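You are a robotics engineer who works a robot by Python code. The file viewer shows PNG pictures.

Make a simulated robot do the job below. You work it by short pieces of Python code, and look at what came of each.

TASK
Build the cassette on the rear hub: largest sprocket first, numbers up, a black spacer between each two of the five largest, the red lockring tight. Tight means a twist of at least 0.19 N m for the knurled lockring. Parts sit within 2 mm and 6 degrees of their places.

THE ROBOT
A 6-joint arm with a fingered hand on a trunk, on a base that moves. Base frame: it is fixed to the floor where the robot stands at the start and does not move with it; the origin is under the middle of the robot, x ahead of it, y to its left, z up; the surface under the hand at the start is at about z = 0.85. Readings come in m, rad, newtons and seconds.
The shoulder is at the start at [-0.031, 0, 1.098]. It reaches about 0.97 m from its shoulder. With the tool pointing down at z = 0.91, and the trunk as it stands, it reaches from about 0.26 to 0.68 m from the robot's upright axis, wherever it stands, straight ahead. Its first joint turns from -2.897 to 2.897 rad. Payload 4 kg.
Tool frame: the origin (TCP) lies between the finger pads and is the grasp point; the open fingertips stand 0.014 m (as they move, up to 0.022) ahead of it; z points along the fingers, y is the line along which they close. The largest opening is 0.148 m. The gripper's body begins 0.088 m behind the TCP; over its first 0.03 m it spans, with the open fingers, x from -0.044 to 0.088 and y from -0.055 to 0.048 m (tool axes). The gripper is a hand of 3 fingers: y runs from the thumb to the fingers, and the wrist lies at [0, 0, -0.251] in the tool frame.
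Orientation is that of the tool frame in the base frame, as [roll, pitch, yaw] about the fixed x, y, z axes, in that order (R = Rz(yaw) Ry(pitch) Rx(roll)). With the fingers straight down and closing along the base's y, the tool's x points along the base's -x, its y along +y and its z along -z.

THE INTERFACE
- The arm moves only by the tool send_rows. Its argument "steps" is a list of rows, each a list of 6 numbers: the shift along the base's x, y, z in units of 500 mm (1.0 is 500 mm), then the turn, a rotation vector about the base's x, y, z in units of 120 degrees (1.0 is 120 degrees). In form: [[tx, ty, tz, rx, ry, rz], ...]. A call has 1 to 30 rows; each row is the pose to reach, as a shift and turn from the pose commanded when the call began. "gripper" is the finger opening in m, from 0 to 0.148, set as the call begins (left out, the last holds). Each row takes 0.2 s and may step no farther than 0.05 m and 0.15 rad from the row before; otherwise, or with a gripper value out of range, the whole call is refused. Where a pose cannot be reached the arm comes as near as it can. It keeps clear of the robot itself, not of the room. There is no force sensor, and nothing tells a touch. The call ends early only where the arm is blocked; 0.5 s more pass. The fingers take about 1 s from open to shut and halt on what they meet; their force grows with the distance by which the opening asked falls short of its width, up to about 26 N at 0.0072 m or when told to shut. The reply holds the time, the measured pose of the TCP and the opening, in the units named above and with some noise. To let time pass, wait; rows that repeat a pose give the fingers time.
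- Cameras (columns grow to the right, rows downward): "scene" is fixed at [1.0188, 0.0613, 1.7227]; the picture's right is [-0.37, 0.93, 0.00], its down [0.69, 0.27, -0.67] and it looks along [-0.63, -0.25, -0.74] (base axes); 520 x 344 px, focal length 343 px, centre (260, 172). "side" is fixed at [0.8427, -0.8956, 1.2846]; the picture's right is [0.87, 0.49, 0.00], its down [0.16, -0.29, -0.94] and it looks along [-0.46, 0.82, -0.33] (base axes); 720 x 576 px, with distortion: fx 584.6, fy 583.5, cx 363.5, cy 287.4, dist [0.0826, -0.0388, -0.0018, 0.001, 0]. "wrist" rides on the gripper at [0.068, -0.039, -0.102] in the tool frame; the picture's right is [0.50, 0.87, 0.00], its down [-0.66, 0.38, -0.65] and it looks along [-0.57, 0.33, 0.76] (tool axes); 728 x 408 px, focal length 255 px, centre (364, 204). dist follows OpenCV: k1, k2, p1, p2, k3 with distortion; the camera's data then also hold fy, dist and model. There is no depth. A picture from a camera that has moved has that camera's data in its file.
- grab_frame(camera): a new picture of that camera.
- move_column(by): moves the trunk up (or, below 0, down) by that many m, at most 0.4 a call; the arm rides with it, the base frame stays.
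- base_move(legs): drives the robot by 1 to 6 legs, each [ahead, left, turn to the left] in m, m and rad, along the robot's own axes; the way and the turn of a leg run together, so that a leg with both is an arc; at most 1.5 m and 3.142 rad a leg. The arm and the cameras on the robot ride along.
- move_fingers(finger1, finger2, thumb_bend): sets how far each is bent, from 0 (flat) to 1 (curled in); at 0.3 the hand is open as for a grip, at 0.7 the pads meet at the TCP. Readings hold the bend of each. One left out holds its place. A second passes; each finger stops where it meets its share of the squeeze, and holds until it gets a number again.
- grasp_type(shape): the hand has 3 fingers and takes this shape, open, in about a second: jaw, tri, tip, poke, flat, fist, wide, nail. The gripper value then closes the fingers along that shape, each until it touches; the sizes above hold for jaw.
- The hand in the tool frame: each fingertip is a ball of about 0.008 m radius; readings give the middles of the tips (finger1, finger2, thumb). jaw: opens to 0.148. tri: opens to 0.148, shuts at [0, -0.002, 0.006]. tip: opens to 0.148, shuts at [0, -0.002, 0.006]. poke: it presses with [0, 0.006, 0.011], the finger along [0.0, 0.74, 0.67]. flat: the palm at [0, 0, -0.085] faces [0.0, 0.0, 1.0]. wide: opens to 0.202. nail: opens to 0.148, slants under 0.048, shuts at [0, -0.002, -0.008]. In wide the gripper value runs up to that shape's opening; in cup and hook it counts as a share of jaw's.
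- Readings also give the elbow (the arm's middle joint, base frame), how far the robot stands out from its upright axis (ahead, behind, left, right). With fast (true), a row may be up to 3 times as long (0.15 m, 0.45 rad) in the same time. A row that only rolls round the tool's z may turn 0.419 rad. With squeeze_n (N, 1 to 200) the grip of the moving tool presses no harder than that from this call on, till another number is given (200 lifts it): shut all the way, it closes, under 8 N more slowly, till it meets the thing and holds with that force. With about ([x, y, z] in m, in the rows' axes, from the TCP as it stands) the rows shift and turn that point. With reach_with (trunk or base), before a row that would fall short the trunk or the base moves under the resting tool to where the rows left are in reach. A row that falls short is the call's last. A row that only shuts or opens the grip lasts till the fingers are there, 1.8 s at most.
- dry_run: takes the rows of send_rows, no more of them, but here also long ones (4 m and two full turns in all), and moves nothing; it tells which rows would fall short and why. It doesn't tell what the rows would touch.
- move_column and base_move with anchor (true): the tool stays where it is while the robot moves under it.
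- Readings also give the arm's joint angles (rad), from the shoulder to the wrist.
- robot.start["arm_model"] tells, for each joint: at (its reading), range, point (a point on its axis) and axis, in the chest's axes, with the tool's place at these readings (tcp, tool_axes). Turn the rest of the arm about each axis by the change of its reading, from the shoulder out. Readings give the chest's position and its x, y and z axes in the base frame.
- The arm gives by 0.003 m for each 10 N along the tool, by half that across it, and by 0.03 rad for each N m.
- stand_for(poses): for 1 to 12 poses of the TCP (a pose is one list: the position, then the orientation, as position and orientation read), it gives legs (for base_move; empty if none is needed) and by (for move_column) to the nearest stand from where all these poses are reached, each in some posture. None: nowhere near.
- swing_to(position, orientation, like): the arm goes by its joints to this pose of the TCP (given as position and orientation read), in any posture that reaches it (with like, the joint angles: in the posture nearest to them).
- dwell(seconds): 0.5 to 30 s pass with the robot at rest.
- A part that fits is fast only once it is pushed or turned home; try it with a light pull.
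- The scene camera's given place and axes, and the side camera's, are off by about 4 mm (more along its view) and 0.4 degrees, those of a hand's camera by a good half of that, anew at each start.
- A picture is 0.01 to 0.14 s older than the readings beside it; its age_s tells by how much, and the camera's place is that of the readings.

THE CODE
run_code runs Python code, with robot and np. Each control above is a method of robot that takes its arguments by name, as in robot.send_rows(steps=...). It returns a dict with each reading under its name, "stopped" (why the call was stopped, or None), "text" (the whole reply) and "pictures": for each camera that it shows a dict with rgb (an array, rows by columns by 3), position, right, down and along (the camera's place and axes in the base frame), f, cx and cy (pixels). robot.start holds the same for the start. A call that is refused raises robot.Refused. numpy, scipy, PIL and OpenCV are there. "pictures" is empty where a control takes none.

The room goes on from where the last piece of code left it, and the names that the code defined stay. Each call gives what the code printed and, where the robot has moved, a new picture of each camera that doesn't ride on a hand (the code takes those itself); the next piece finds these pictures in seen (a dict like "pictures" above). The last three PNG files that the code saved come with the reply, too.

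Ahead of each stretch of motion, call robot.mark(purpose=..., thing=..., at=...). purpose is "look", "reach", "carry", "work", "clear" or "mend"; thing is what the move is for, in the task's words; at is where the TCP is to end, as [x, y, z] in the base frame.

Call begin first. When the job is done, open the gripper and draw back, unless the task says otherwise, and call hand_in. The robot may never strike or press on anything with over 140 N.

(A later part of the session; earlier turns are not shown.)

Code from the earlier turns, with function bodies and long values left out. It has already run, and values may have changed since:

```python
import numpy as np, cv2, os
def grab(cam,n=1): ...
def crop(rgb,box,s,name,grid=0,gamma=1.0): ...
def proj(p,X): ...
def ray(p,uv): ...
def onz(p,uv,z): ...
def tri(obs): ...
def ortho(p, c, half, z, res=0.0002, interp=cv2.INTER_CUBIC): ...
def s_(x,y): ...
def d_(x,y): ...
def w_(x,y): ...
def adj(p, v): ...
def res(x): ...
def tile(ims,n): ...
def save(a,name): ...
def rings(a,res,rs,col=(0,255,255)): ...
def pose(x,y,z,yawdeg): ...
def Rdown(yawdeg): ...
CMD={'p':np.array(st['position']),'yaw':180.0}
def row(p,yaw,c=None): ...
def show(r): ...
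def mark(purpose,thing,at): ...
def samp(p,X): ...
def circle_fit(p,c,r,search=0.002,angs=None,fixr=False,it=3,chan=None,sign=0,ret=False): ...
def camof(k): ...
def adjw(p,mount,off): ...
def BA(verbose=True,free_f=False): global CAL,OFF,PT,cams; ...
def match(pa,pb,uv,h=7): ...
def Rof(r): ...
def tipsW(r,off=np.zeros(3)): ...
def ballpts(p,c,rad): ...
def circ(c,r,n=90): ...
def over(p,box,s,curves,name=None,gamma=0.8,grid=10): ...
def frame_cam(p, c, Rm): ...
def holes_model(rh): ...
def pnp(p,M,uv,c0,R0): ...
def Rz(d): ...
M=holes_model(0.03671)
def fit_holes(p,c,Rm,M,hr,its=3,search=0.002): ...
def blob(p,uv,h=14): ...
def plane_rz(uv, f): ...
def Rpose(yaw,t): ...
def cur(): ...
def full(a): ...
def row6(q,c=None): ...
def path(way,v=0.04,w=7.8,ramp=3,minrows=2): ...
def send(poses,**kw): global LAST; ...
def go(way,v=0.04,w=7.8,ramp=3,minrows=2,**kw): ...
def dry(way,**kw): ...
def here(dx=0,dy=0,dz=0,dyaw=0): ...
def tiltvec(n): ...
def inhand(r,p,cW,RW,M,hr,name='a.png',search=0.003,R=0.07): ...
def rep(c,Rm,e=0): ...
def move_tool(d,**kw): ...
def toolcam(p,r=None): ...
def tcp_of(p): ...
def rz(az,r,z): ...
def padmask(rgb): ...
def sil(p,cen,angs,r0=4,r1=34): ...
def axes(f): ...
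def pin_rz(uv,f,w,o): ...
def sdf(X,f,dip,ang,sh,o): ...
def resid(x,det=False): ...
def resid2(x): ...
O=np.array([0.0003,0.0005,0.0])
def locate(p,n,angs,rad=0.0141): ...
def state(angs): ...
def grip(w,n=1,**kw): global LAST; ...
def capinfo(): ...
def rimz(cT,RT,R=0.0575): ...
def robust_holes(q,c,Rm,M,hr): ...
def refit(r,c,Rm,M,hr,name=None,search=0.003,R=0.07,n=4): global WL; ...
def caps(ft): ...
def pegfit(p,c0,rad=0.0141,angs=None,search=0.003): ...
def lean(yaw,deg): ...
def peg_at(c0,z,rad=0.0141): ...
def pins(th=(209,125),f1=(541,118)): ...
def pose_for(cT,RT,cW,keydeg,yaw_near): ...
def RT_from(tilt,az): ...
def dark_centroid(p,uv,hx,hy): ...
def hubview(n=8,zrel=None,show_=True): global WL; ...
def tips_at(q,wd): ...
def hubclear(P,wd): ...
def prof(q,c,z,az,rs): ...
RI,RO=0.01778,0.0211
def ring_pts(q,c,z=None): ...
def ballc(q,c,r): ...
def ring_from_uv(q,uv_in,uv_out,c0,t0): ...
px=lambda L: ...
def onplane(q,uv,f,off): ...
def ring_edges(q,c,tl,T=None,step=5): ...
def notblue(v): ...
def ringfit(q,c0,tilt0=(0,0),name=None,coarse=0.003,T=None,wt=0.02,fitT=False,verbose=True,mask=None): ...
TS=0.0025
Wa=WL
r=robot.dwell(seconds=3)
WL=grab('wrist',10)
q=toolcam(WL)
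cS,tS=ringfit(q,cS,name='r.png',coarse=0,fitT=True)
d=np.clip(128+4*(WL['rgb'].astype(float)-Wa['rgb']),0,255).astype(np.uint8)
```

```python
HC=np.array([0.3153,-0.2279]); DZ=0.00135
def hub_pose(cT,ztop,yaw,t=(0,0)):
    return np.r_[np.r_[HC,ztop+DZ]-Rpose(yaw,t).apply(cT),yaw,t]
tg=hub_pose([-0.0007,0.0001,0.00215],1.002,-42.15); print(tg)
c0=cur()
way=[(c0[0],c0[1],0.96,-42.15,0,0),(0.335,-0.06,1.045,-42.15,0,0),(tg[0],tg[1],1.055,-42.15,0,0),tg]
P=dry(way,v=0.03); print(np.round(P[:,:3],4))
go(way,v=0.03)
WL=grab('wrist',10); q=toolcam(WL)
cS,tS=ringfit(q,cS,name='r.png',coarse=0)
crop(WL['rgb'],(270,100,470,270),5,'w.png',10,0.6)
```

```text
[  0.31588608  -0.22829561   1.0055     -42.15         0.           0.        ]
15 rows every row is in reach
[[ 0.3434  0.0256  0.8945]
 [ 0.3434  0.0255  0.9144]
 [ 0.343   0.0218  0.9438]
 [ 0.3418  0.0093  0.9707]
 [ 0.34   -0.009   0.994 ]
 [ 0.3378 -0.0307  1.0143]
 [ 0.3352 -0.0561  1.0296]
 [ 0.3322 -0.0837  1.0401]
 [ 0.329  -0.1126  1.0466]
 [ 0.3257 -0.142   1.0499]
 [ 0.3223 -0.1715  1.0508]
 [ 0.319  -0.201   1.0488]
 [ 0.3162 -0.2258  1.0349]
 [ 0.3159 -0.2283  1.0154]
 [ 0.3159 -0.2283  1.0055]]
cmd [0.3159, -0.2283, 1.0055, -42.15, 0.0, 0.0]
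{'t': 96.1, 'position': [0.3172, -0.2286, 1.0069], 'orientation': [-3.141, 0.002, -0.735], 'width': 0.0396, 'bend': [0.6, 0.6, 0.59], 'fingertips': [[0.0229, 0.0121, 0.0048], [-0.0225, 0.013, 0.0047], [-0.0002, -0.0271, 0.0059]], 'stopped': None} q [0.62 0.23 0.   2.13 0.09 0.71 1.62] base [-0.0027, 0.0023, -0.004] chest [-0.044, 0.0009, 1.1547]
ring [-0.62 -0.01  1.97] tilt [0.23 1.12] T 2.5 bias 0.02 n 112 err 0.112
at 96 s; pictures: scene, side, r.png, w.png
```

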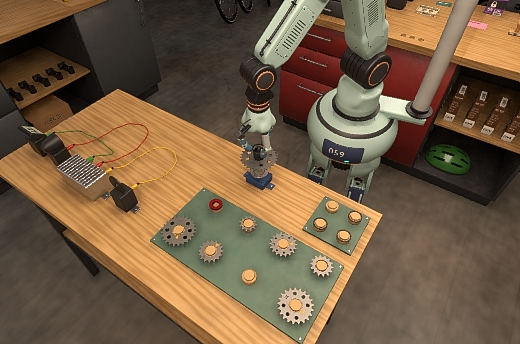

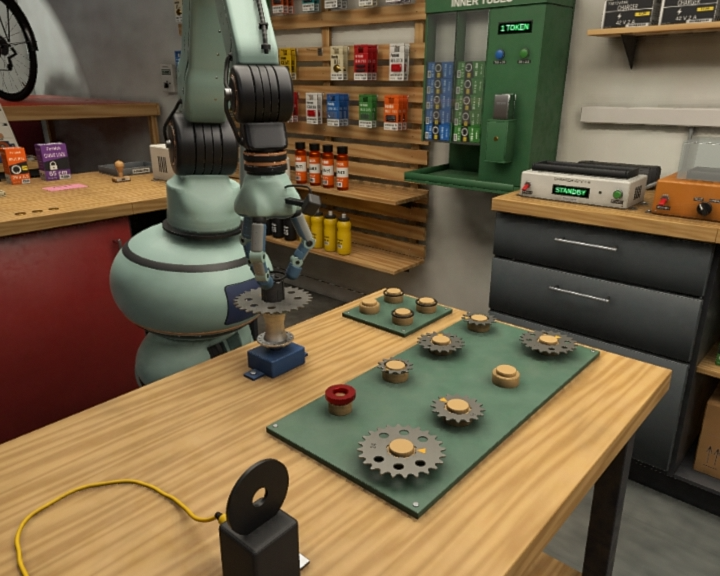

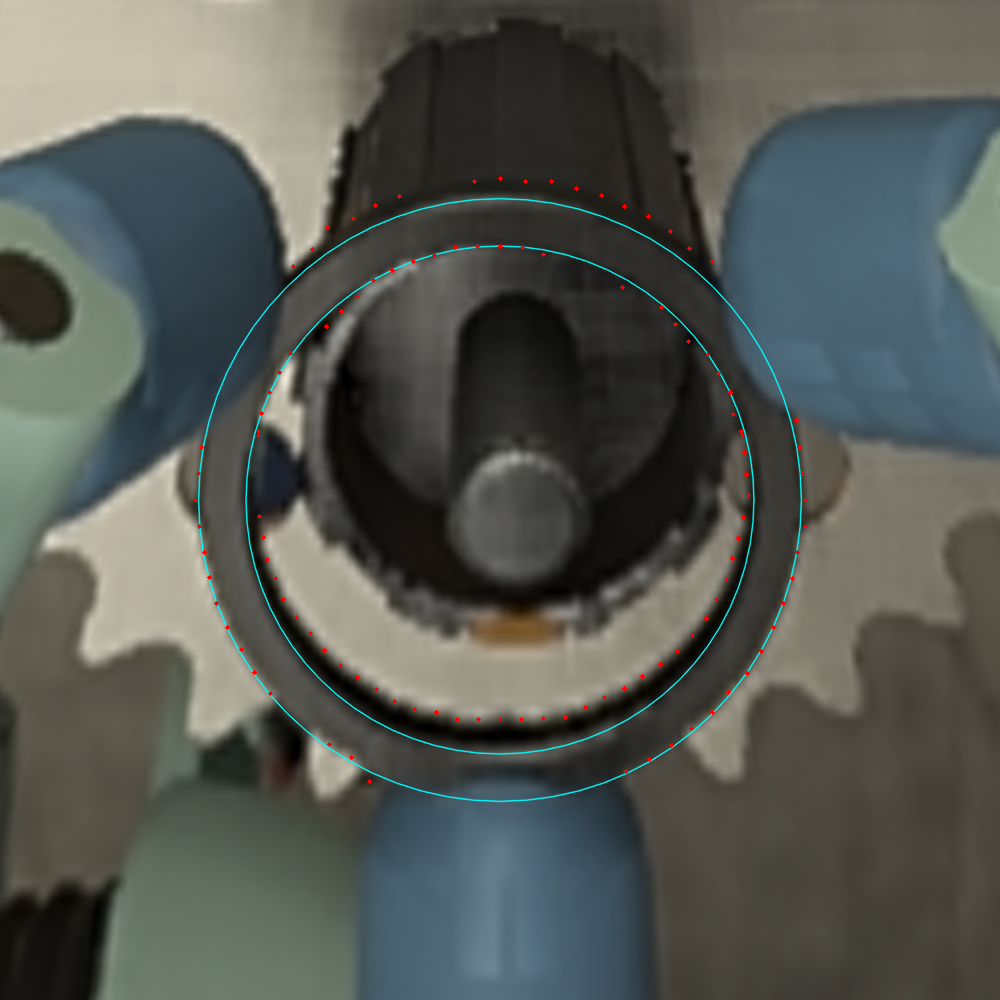

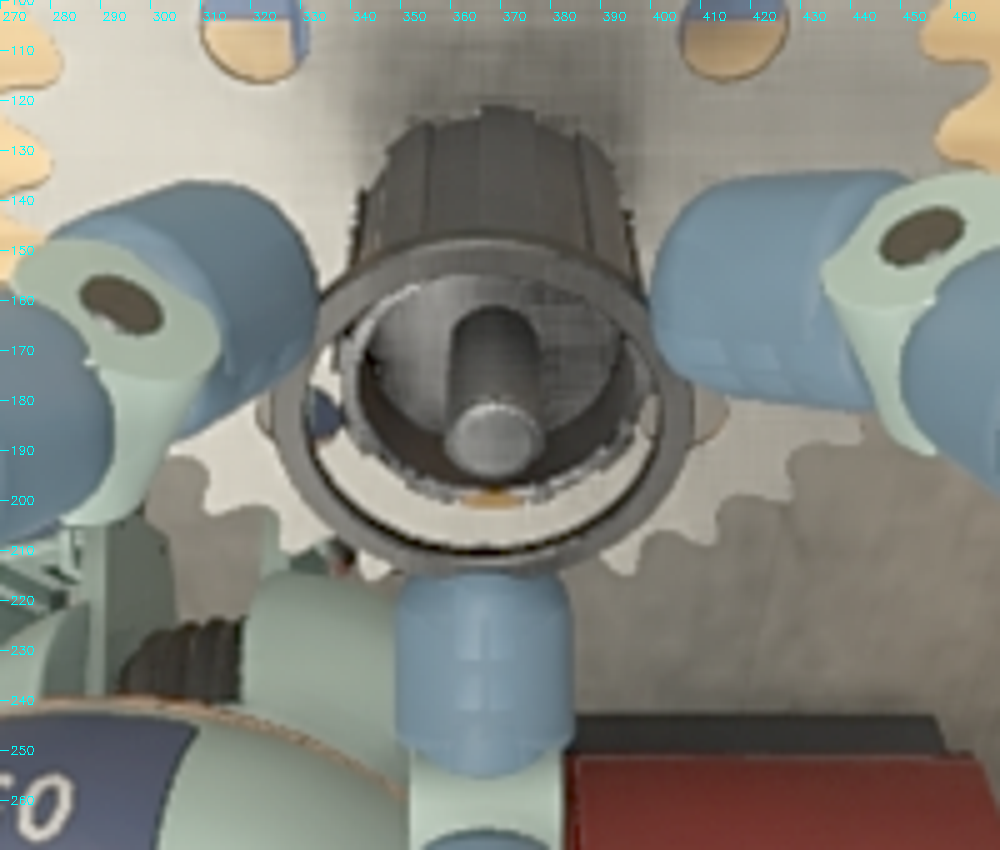

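```python
def levelcam(W):
    # wrist camera in a frame with the base's axes and the origin at the TC origin
    p,Rm=tcp_of(W); return frame_cam(toolcam(W),np.zeros(3),Rm.T),Rm
Lq,Rm=levelcam(WL)
cW=Rm@cS; print('ring',np.round(cW*1000,2),'tcp',tcp_of(WL)[0],np.round(np.degrees(Rm[2,:2]),2))
caz=CMD['yaw']+30
z0=-(CMD['p'][2]-DZ)
for dz in [-0.001,0,0.001]:
    ax,ra,e=circle_fit(Lq,[cW[0],cW[1],1.0046+z0+dz],0.0047,0.0018,chan=[1,1,1],sign=-1)
    ax,ra,e=circle_fit(Lq,ax,ra,0.0008,chan=[1,1,1],sign=-1)
    rim,rr,e2=circle_fit(Lq,[ax[0],ax[1],0.9955+z0+dz],0.0142,0.0012,angs=caz+180+np.r_[-110:-15:5,15:110:5],chan=[1,1,1],sign=1)
    Mw=M@Rz(168).T
    hs=[circle_fit(Lq,np.r_[ax[:2],0.966+z0+dz]+m,0.006,0.002) for m in Mw[[2,3]]]
    print(dz,'axle',np.round(ax[:2]*1000,2),round(ra*1000,2),round(e,2),'rim',np.round(rim[:2]*1000,2),round(rr*1000,2),round(e2,2),'holes',[np.round((h[0]-m)[:2]*1000,2).tolist() for h,m in zip(hs,Mw[[2,3]])])
save(WL['rgb'],'w.png')
save(rings(ortho(Lq,ax,0.075,0.966+z0,0.00015),0.00015,[0.0175,0.0528,0.0567,0.0595]),'a.png')
```

```text
ring [-0.45  0.43 -1.97] tcp [ 0.31755663 -0.22795126  1.0061506 ] [-0.13 -0.3 ]
-0.001 axle [-0.79 -0.73] 4.48 0.15 rim [-0.42 -0.94] 14.57 0.12 holes [[0.29, -1.07], [-0.29, -0.82]]
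0 axle [-0.04 -0.88] 4.44 0.15 rim [ 0.26 -1.06] 14.44 0.12 holes [[0.68, -0.95], [0.04, -1.05]]
0.001 axle [ 0.71 -1.02] 4.39 0.15 rim [ 0.95 -1.2 ] 14.31 0.12 holes [[1.07, -0.84], [0.36, -1.3]]
at 96 s; pictures: w.png, a.png
```

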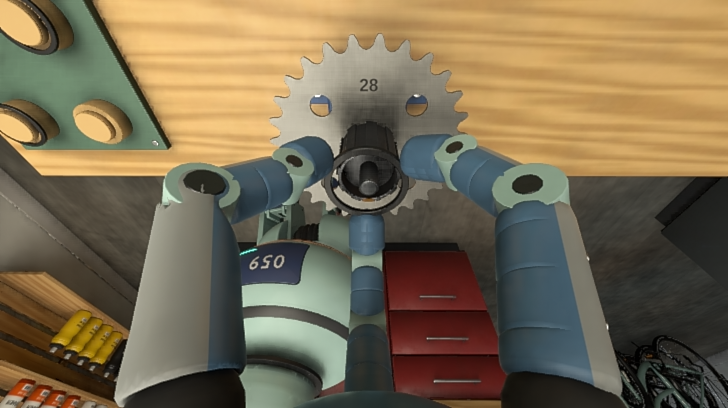

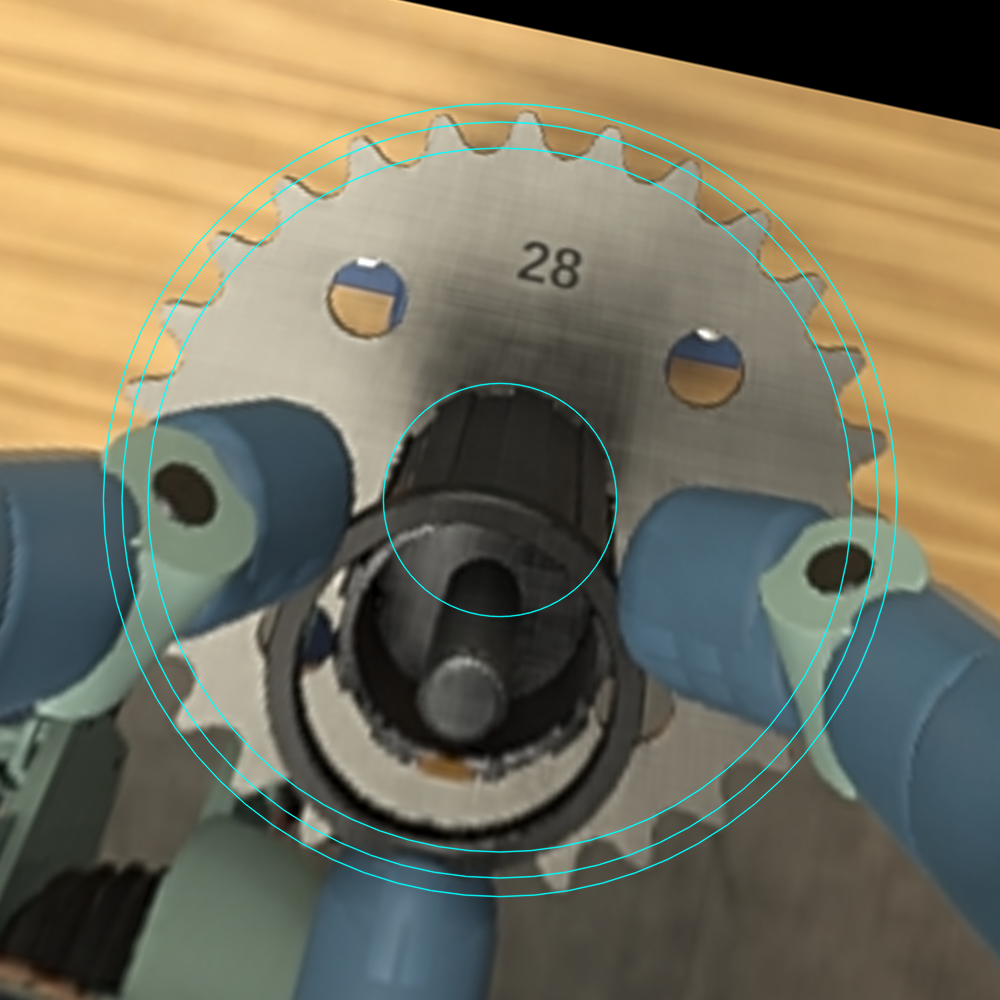

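```python
def hubloc(cT,W=None,verbose=True,dzs=(0,),holes=None):
    W=WL if W is None else W
    Lq,Rm=levelcam(W); cW=Rm@cT; caz=CMD['yaw']+30; z0=-(CMD['p'][2]-DZ); out=[]
    for dz in dzs:
        ax,ra,e=circle_fit(Lq,[cW[0],cW[1],1.0046+z0+dz],0.0046,0.002,chan=[1,1,1],sign=-1,fixr=True)
        ax,ra,e=circle_fit(Lq,ax,0.0045,0.0008,chan=[1,1,1],sign=-1)
        rim,rr,e2=circle_fit(Lq,[ax[0],ax[1],0.9955+z0+dz],0.0143,0.001,angs=caz+180+np.r_[-110:111:5],chan=[1,1,1],sign=1)
        s=''
        if holes is not None:
            Mh,hr,zh=holes; Mw=Mh@Rz(168).T
            s=[np.round((circle_fit(Lq,np.r_[ax[:2],zh+z0+dz]+m,hr,0.0015)[0]-m-cW)[:2]*1000,2).tolist() for m in Mw]
        if verbose: print('dz',dz,'rel. part: axle',np.round((ax-cW)[:2]*1000,2),round(ra*1000,2),round(e,2),'rim',np.round((rim-cW)[:2]*1000,2),round(rr*1000,2),round(e2,2),'holes',s,'part top z',round(cW[2]-z0-dz,4))
        out.append((ax-cW,rim-cW))
    return out
go([here(0.0007,-0.0014,-0.003)],v=0.002,minrows=3)
WL=grab('wrist',10); q=toolcam(WL)
cS,tS=ringfit(q,cS,name='r.png',coarse=0)
hubloc(cS,dzs=(-0.001,0,0.001),holes=(M[[2,3]],0.006,0.966)); print(tcp_of(WL)[0])
```

```text
cmd [0.3166, -0.2297, 1.0025, -42.15, 0.0, 0.0]
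{'t': 97.2, 'position': [0.3188, -0.2303, 1.0022], 'orientation': [-3.141, 0.002, -0.735], 'width': 0.0396, 'bend': [0.6, 0.6, 0.59], 'fingertips': [[0.0229, 0.0121, 0.0048], [-0.0225, 0.013, 0.0047], [-0.0002, -0.0271, 0.0059]], 'stopped': None} q [0.62 0.24 0.   2.12 0.09 0.7  1.61] base [-0.0027, 0.0023, -0.004] chest [-0.0439, 0.0009, 1.1547]
ring [-0.86  0.43  2.36] tilt [-0.59 -0.11] T 2.5 bias 0.07 n 118 err 0.164
dz -0.001 rel. part: axle [-1.2   0.92] 4.43 0.12 rim [-0.85  0.8 ] 14.65 0.14 holes [[0.14, 0.49], [-0.41, 1.02]] part top z 0.9998
dz 0 rel. part: axle [-0.41  0.75] 4.39 0.12 rim [-0.13  0.65] 14.51 0.14 holes [[0.56, 0.6], [-0.08, 0.76]] part top z 0.9988
dz 0.001 rel. part: axle [0.38 0.59] 4.34 0.12 rim [0.59 0.5 ] 14.37 0.14 holes [[0.97, 0.71], [0.26, 0.49]] part top z 0.9978
[ 0.31657537 -0.23036603  1.00209345]
at 97 s; pictures: scene, side, r.png
```

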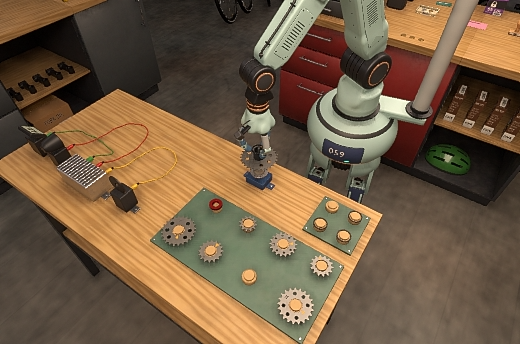

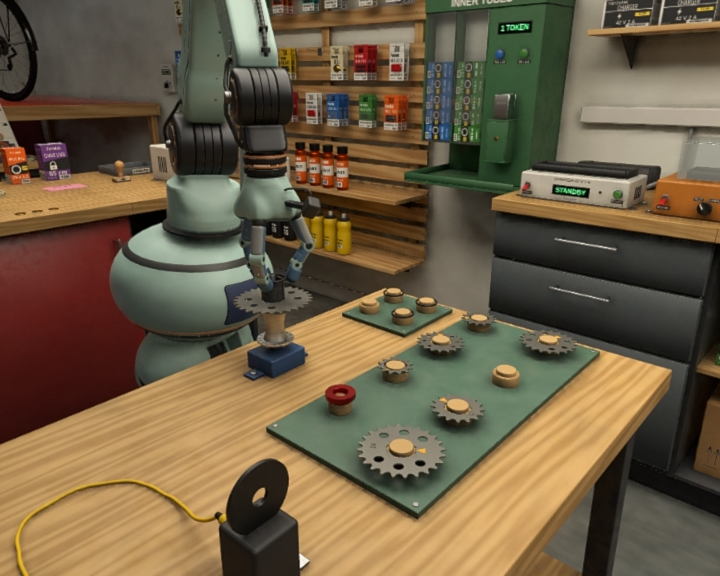

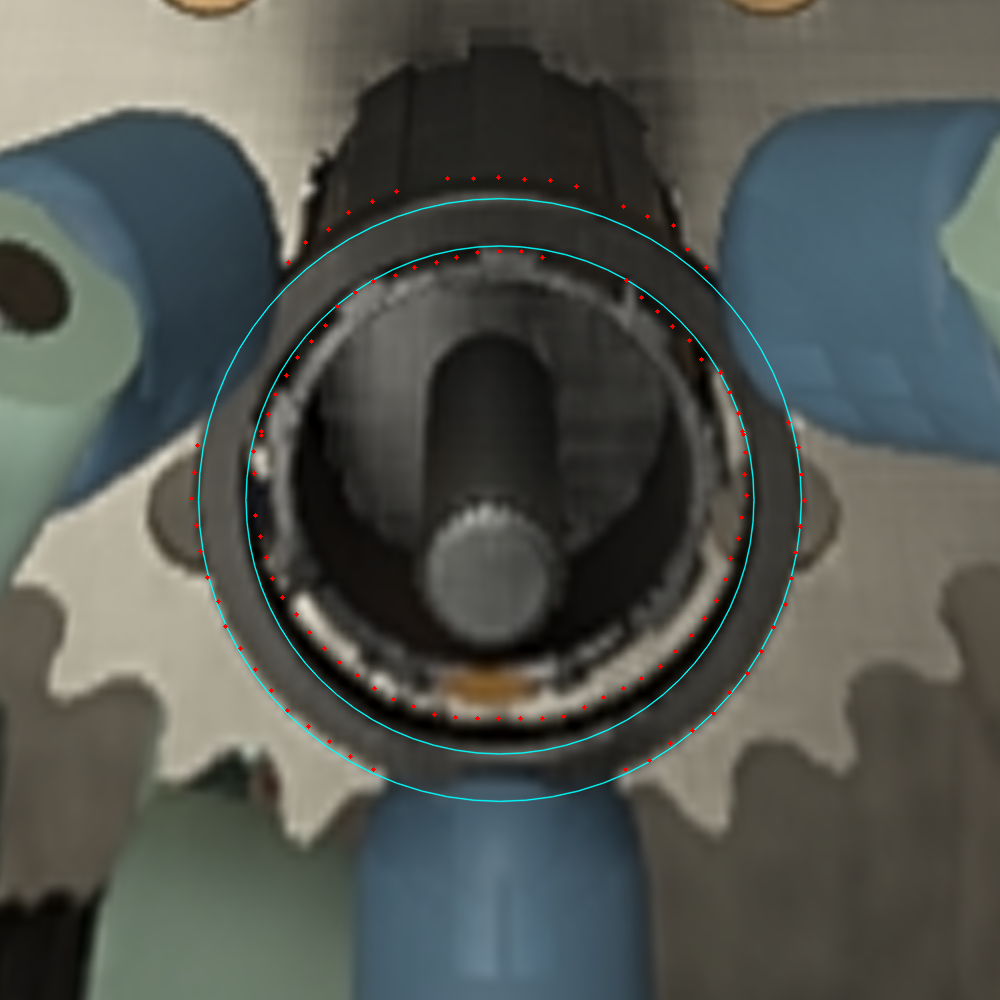

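```python
go([here(0.0001,0.0005,-0.001),here(0.0001,0.0005,-0.006)],v=0.0015,ramp=2)
WL=grab('wrist',10); q=toolcam(WL)
cS2,tS2=ringfit(q,cS,name='r.png',coarse=0)
hubloc(cS2,dzs=(0,),holes=(M[[2,3]],0.006,0.966)); print(tcp_of(WL)[0])
```

```text
cmd [0.3167, -0.2292, 0.9965, -42.15, 0.0, 0.0]
{'t': 99.0, 'position': [0.3179, -0.2295, 0.9977], 'orientation': [-3.141, 0.002, -0.735], 'width': 0.0375, 'bend': [0.61, 0.61, 0.59], 'fingertips': [[0.0218, 0.0131, 0.0068], [-0.0215, 0.0112, 0.005], [-0.0002, -0.0271, 0.0059]], 'stopped': None} q [0.62 0.25 0.   2.13 0.1  0.68 1.61] base [-0.0027, 0.0023, -0.004] chest [-0.0439, 0.0009, 1.1547]
ring [ 0.53 -0.52  1.5 ] tilt [-1.73 -1.15] T 2.5 bias -0.44 n 69 err 0.099
dz 0 rel. part: axle [-2.8   0.57] 4.46 0.12 rim [-2.5   0.63] 14.48 0.13 holes [[-1.74, 0.49], [-2.12, 1.05]] part top z 0.9937
[ 0.32015982 -0.22716134  0.99522251]
at 99 s; pictures: scene, side, r.png
```

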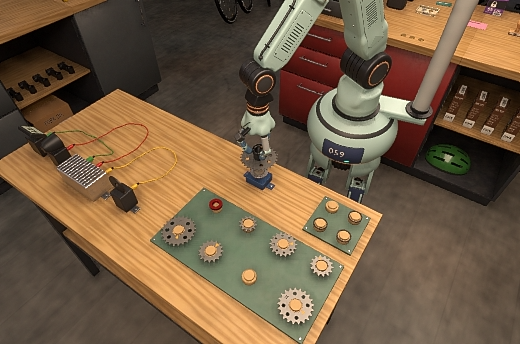

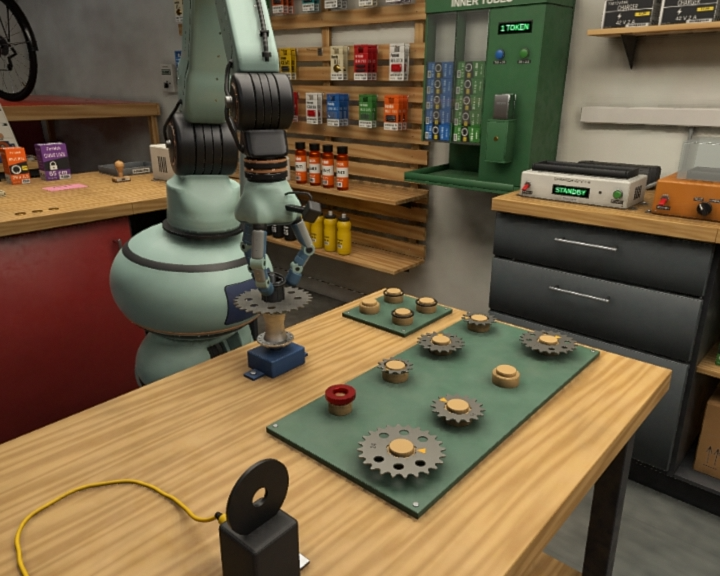

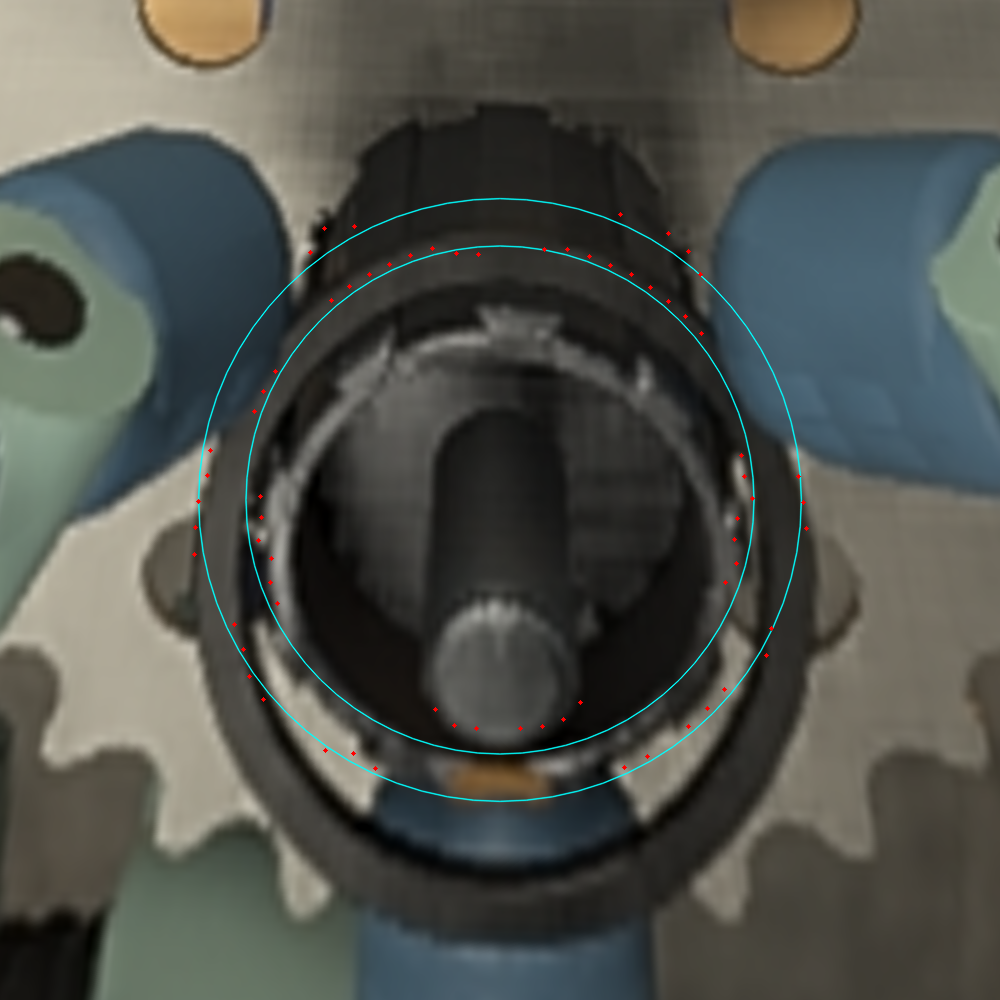

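```python
a=crop(WL['rgb'],(300,130,440,250),8,'w.png',10,0.5)
qq=frame_cam(q,cS2,RT_from(tS2,-30))
def o2uv(L): return proj(qq,np.array([[(500-v)*0.00007,(500-u)*0.00007,0] for u,v in L]))
uin=o2uv([(500,283),(400,307),(610,305)]); uout=o2uv([(510,943),(400,922),(300,860),(225,745),(194,600),(620,925),(730,845),(800,700),(817,580)])
c3,t3,e=ring_from_uv(q,uin,uout,[0,0,-0.002],(-10,6)); print(np.round(c3*1000,2),t3,e)
c3,t3=ringfit(q,c3,t3,name='r.png',coarse=0)
hubloc(c3,dzs=(-0.001,0,0.001),holes=(M[[2,3]],0.006,0.966)); hubloc(np.array([0.0003,0.0005,0.002]),dzs=(0,),holes=(M[[2,3]],0.006,0.966));
```

```text
[-1.27  0.95 -1.99] [-13.40874707   4.88869215] 0.11190097820494803
ring [-3.19  2.32 -1.13] tilt [-9.86  2.3 ] T 2.5 bias 0.03 n 95 err 0.145
dz -0.001 rel. part: axle [1.02 0.38] 4.51 0.12 rim [1.41 0.42] 14.63 0.13 holes [[2.48, 0.03], [2.19, 0.96]] part top z 0.9973
dz 0 rel. part: axle [1.87 0.21] 4.46 0.12 rim [2.17 0.27] 14.48 0.13 holes [[2.92, 0.12], [2.55, 0.68]] part top z 0.9963
dz 0.001 rel. part: axle [-0.36  2.04] 4.43 0.24 rim [0.05 0.8 ] 14.26 0.47 holes [[1.8, 1.14], [2.17, 0.31]] part top z 0.9953
dz 0 rel. part: axle [-1.95  1.18] 4.46 0.12 rim [-1.65  1.24] 14.48 0.13 holes [[-0.89, 1.09], [-1.27, 1.66]] part top z 0.9931
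at 99 s; pictures: w.png, r.png
```

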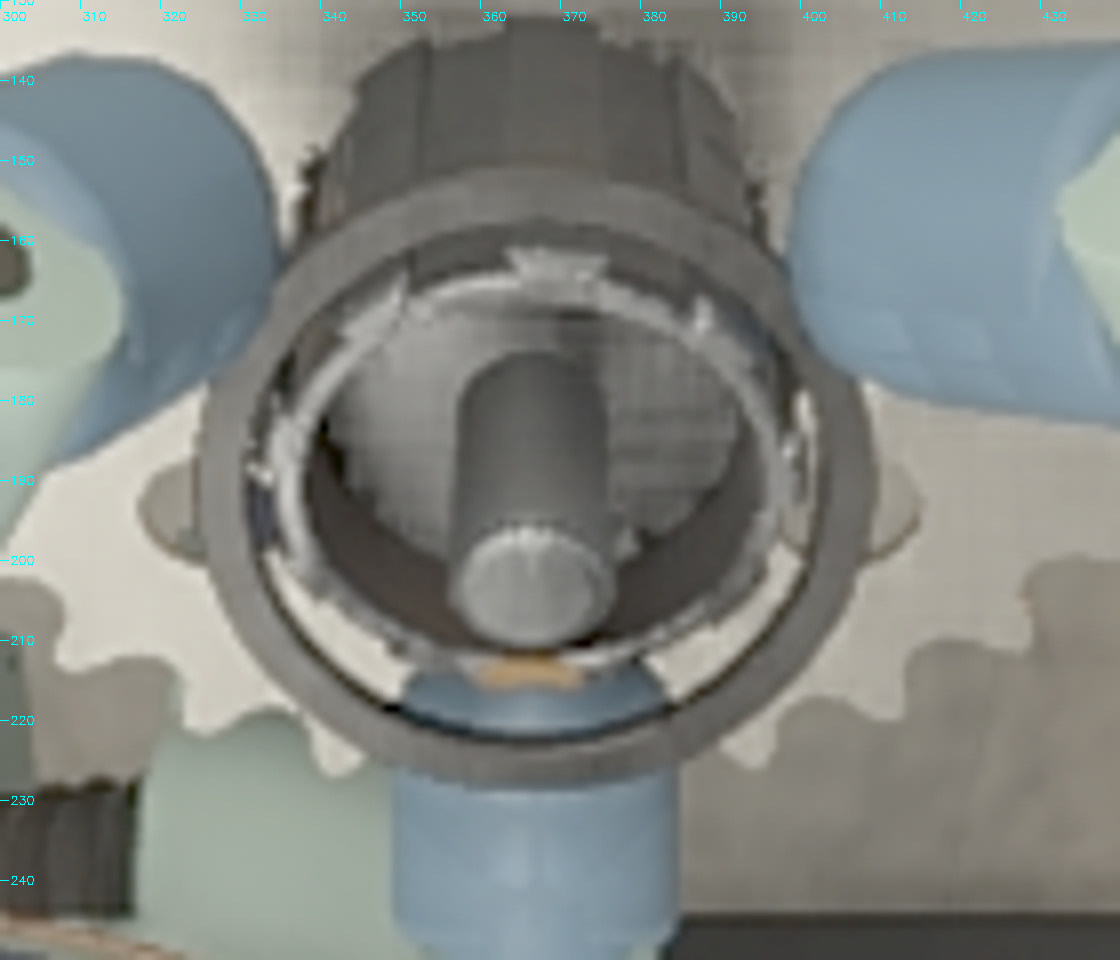

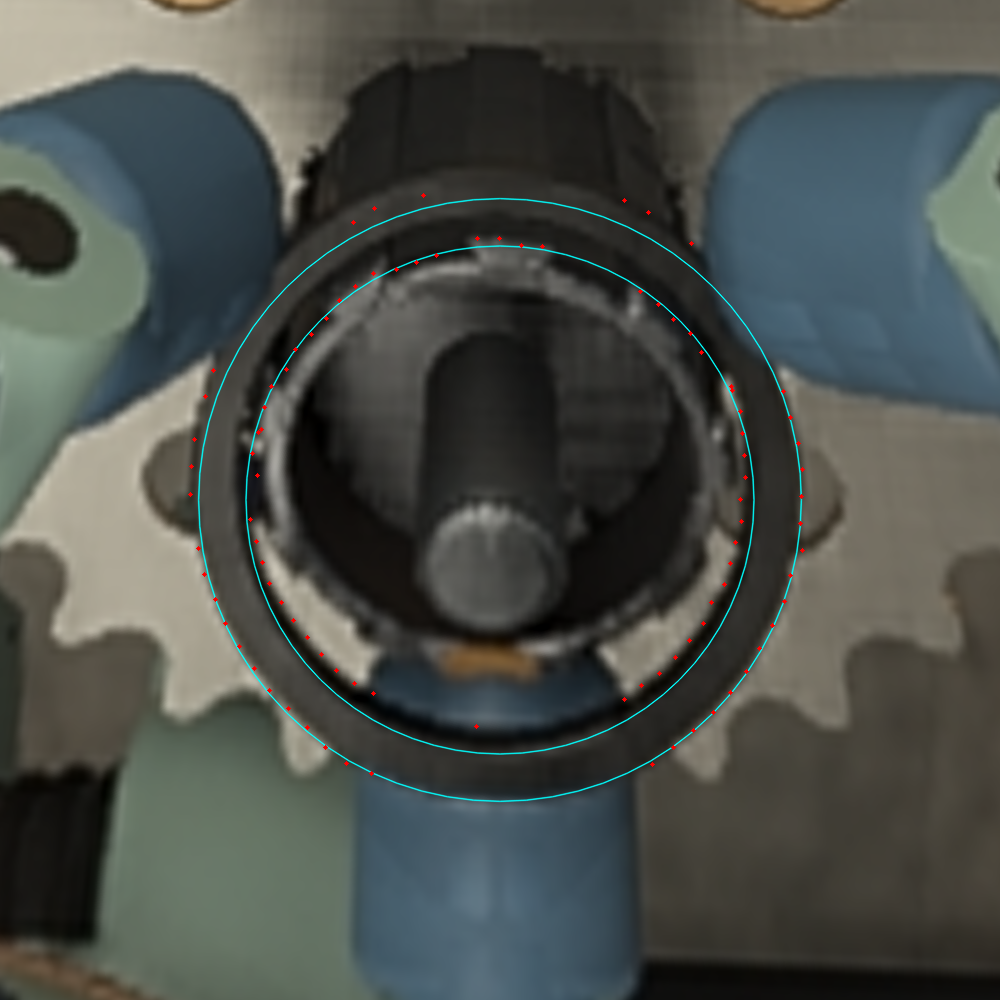

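```python
mark('clear','black spacer',here(dz=0.04))
grip(0.052,n=2)
WL=grab('wrist',10); q=toolcam(WL)
a=crop(WL['rgb'],(280,90,460,250),6,'w.png',10,0.6)
D=grab('side',8); a=crop(D['rgb'],(225,245,325,325),10,'d.png',10,0.7)
```

```text
{'t': 100.2, 'position': [0.3177, -0.2295, 0.9974], 'orientation': [-3.141, 0.002, -0.735], 'width': 0.0519, 'bend': [0.56, 0.56, 0.56], 'fingertips': [[0.0301, 0.0168, 0.006], [-0.0284, 0.0173, 0.0057], [0.0004, -0.0343, 0.0057]], 'stopped': None} q [0.62 0.26 0.   2.13 0.1  0.68 1.61] base [-0.0027, 0.0023, -0.004] chest [-0.044, 0.0009, 1.1547]
at 100 s; pictures: scene, side, w.png, d.png
```

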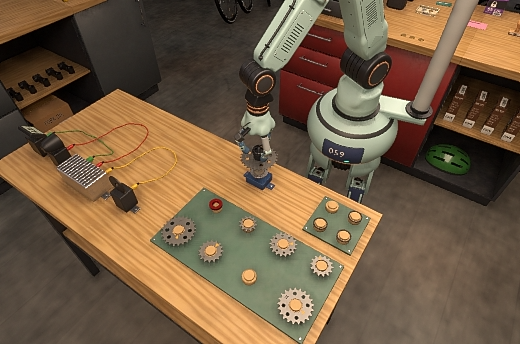

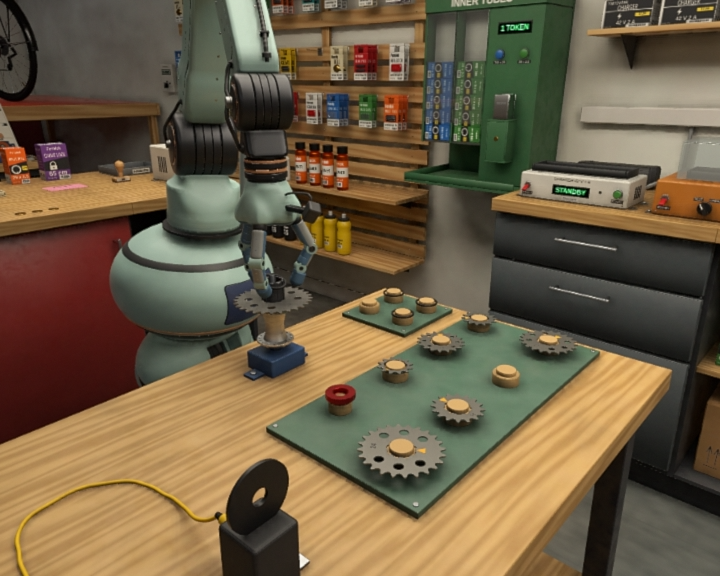

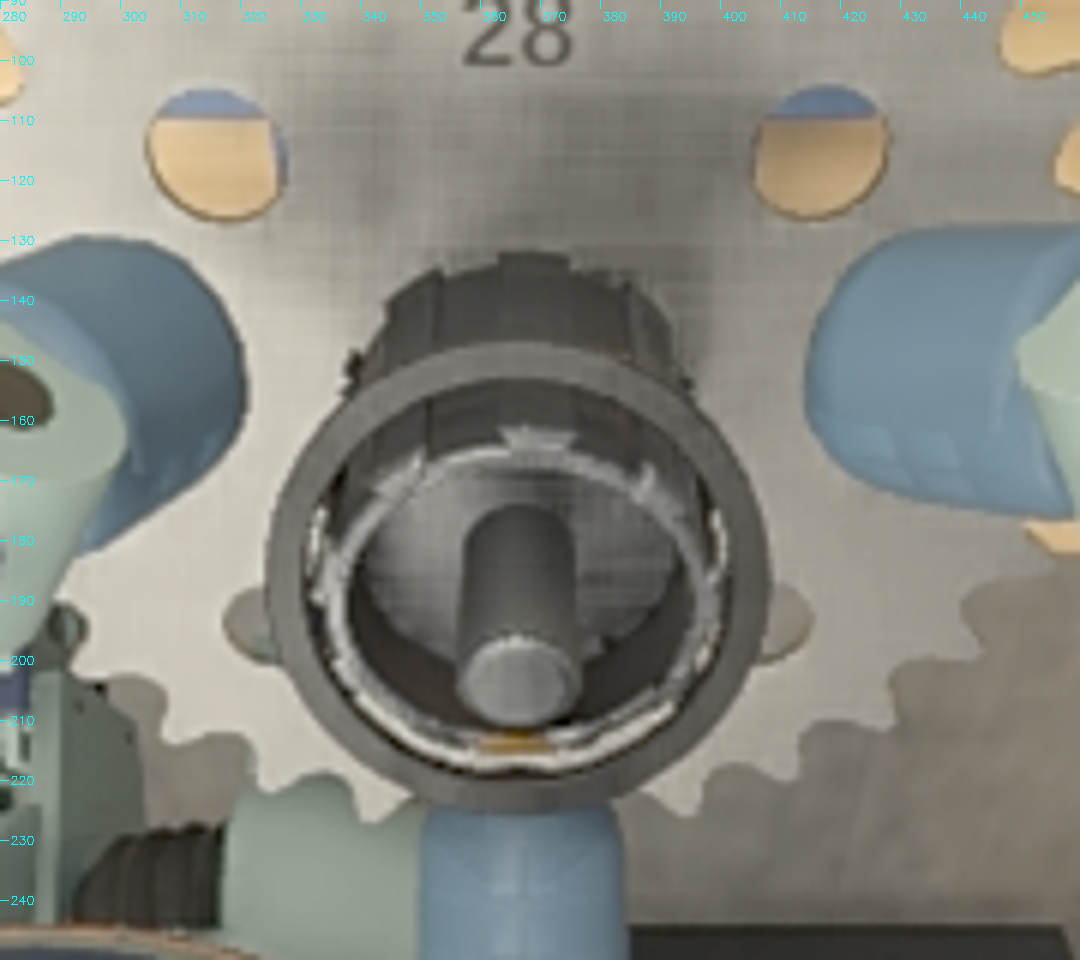

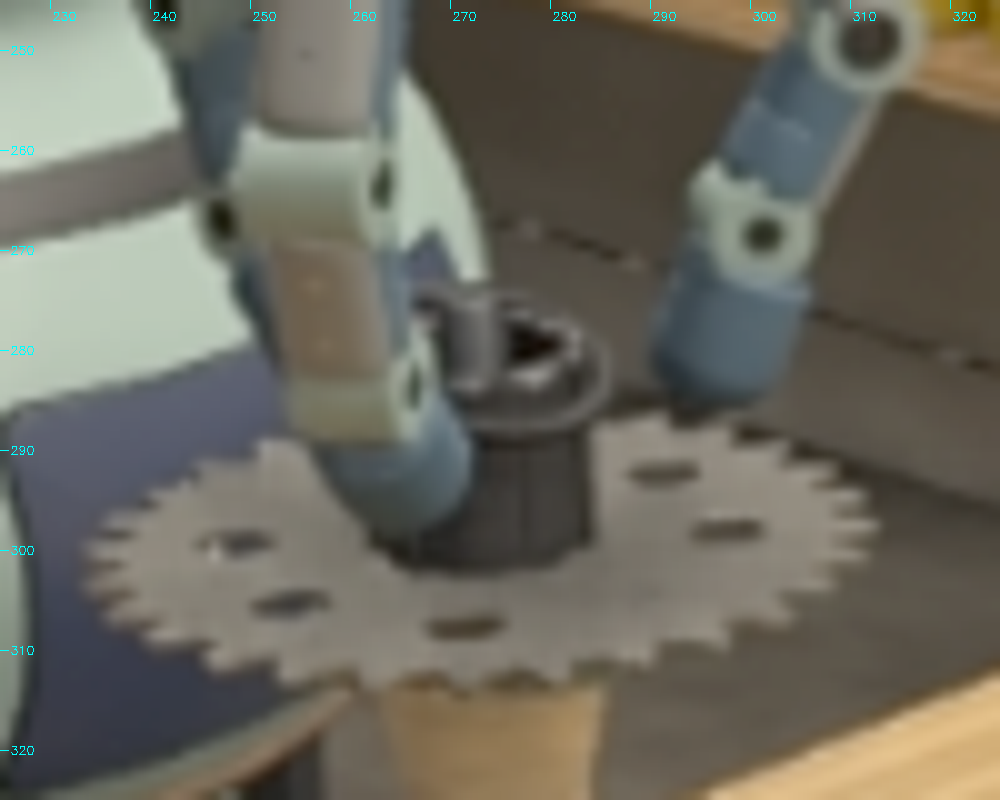

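```python
px=lambda L:np.array(L)/6+[280,90]
uin=px([(520,378),(430,393),(610,395),(360,445),(680,450)]); uout=px([(520,341),(265,580),(774,580),(300,700),(738,705),(400,790),(630,792),(520,813)])
c3,t3,e=ring_from_uv(q,uin,uout,[0,0,0.002],(-15,9)); print(np.round(c3*1000,2),t3,e)
hubloc(c3,dzs=(-0.0005,0,0.0005),holes=(M[[2,3]],0.006,0.966))
Lq,Rm=levelcam(WL); z0=-(CMD['p'][2]-DZ)
Rr=RT_from(t3,-30); print('normal',Rm@Rr[:,2])
ax=np.array([-0.0016,0.0006,0])
curves=[(c3+circ([0,0,z],r)@Rr.T) for r,z in [(RI,0),(RO,0),(RI,-TS)]]
over(q,np.array((300,130,430,240)),8,curves,'w.png',0.6)
save(rings(ortho(Lq,ax,0.025,0.9955+z0,0.00005),0.00005,[0.0143,0.0157,0.0172]),'a.png')
```

```text
[-0.64  0.03 -0.06] [-14.10906107   9.58845001] 0.1633109081756032
dz -0.0005 rel. part: axle [-2.13  0.29] 4.55 0.11 rim [-1.79  0.39] 14.62 0.15 holes [[-0.74, 0.05], [-0.98, 0.91]] part top z 0.9957
dz 0 rel. part: axle [-1.7   0.23] 4.51 0.1 rim [-1.41  0.31] 14.55 0.15 holes [[-0.52, 0.12], [-0.8, 0.77]] part top z 0.9952
dz 0.0005 rel. part: axle [-1.29  0.12] 4.5 0.11 rim [-1.03  0.23] 14.48 0.15 holes [[-0.3, 0.17], [-0.63, 0.63]] part top z 0.9947
normal [ 0.2800474  -0.04154941  0.9590866 ]
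at 100 s; pictures: w.png, a.png
```

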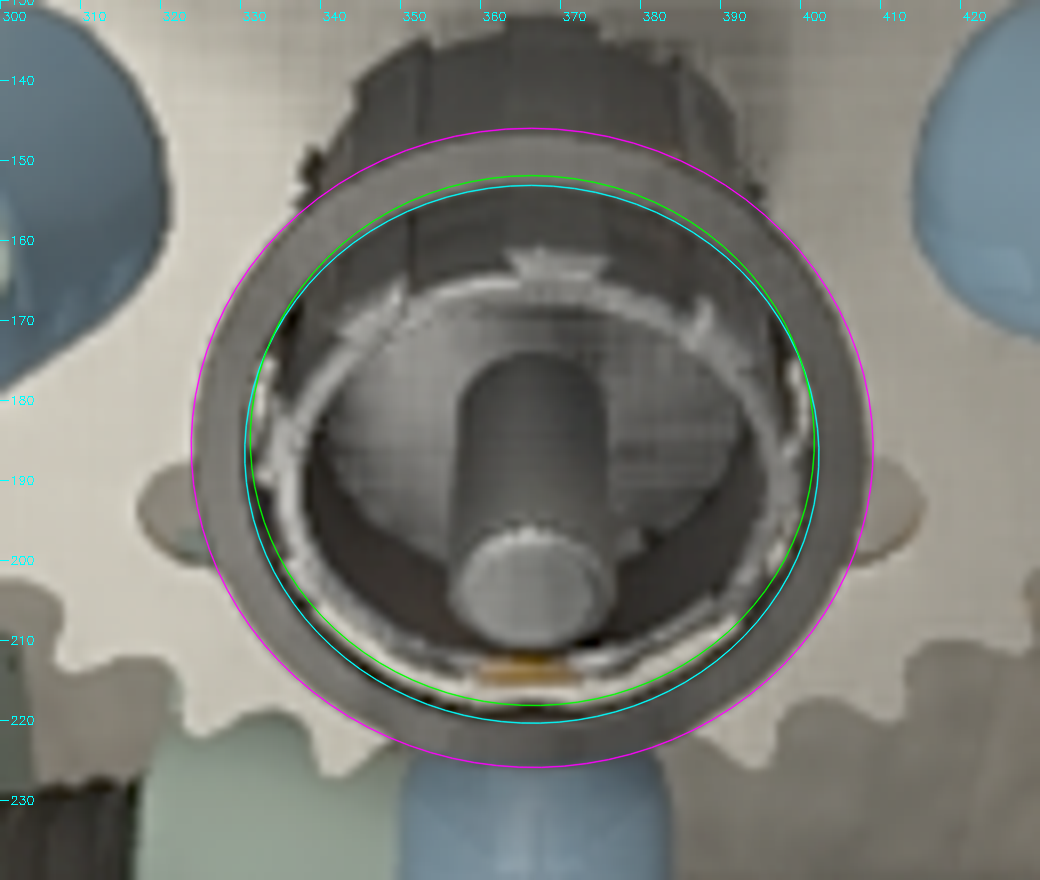

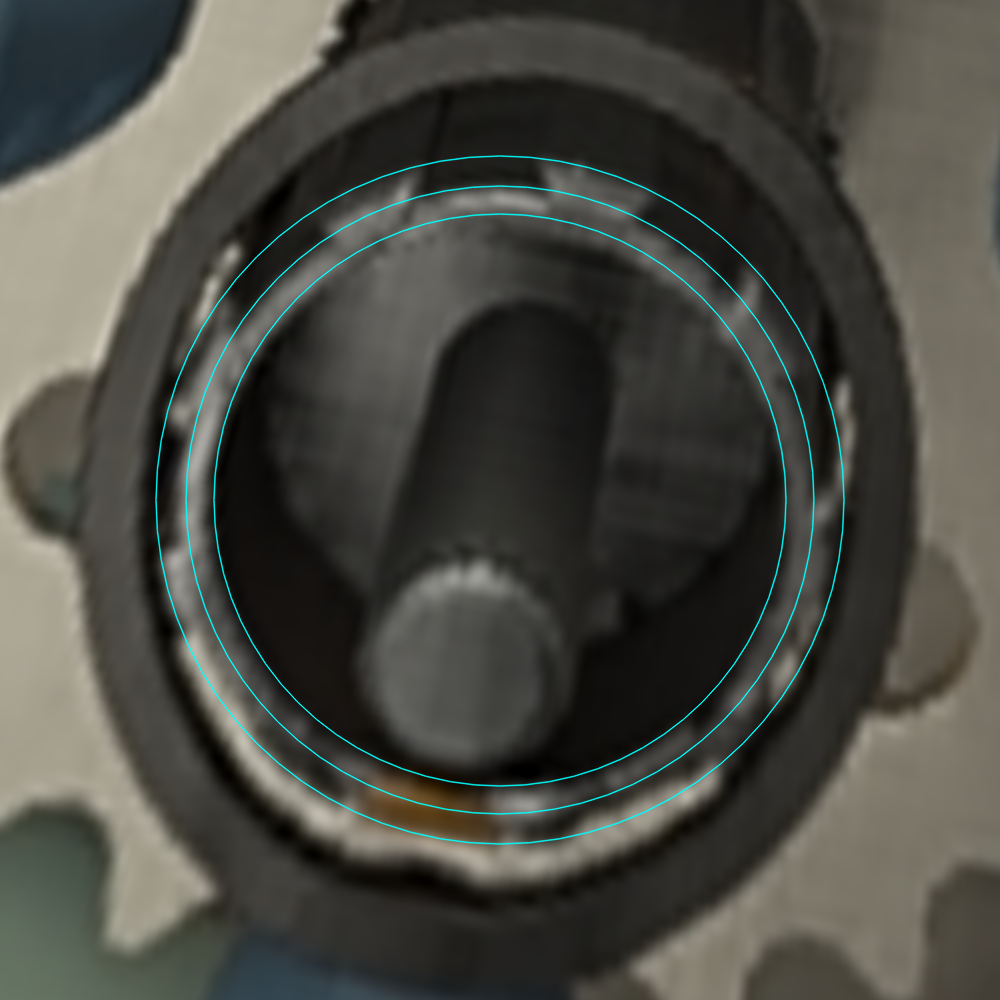

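```python
mark('mend','black spacer',[0.3145,-0.2278,1.008])
go([(0.3160,-0.2282,1.018,-42.15,0,0)],v=0.015,ramp=2)
go([(0.3160,-0.2282,1.0155,-42.15,0,0)],v=0.001,gripper=0.020,squeeze_n=10,minrows=3)
WL=grab('wrist',10); q=toolcam(WL)
a=crop(WL['rgb'],(280,90,460,250),6,'w.png',10,0.6)
hubloc(O+[0,0,0.01],dzs=(0,),holes=(M[[2,3]],0.006,0.966))
D=grab('side',8); a=crop(D['rgb'],(225,235,325,315),10,'d.png',10,0.7)
```

```text
cmd [0.316, -0.2282, 1.018, -42.15, 0.0, 0.0]
{'t': 101.1, 'position': [0.318, -0.2304, 1.0198], 'orientation': [-3.141, 0.0, -0.735], 'width': 0.0519, 'bend': [0.56, 0.56, 0.56], 'fingertips': [[0.0301, 0.0168, 0.006], [-0.0284, 0.0173, 0.0057], [0.0004, -0.0343, 0.0057]], 'stopped': None} q [0.62 0.21 0.   2.11 0.09 0.74 1.62] base [-0.0027, 0.0023, -0.004] chest [-0.044, 0.001, 1.1547]
cmd [0.316, -0.2282, 1.0155, -42.15, 0.0, 0.0]
{'t': 103.3, 'position': [0.3185, -0.2284, 1.0157], 'orientation': [-3.141, 0.002, -0.735], 'width': 0.0199, 'bend': [0.64, 0.65, 0.65], 'fingertips': [[0.0162, 0.0098, 0.0058], [-0.0149, 0.0089, 0.0062], [-0.0003, -0.0179, 0.0062]], 'stopped': None} q [0.62 0.22 0.   2.12 0.09 0.73 1.62] base [-0.0027, 0.0023, -0.004] chest [-0.0439, 0.0009, 1.1547]
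dz 0 rel. part: axle [-0.73  0.62] 4.41 0.13 rim [-0.79  0.9 ] 14.27 0.27 holes [[-0.34, 0.51], [-0.48, 0.62]] part top z 1.0041
at 103 s; pictures: scene, side, w.png, d.png
```

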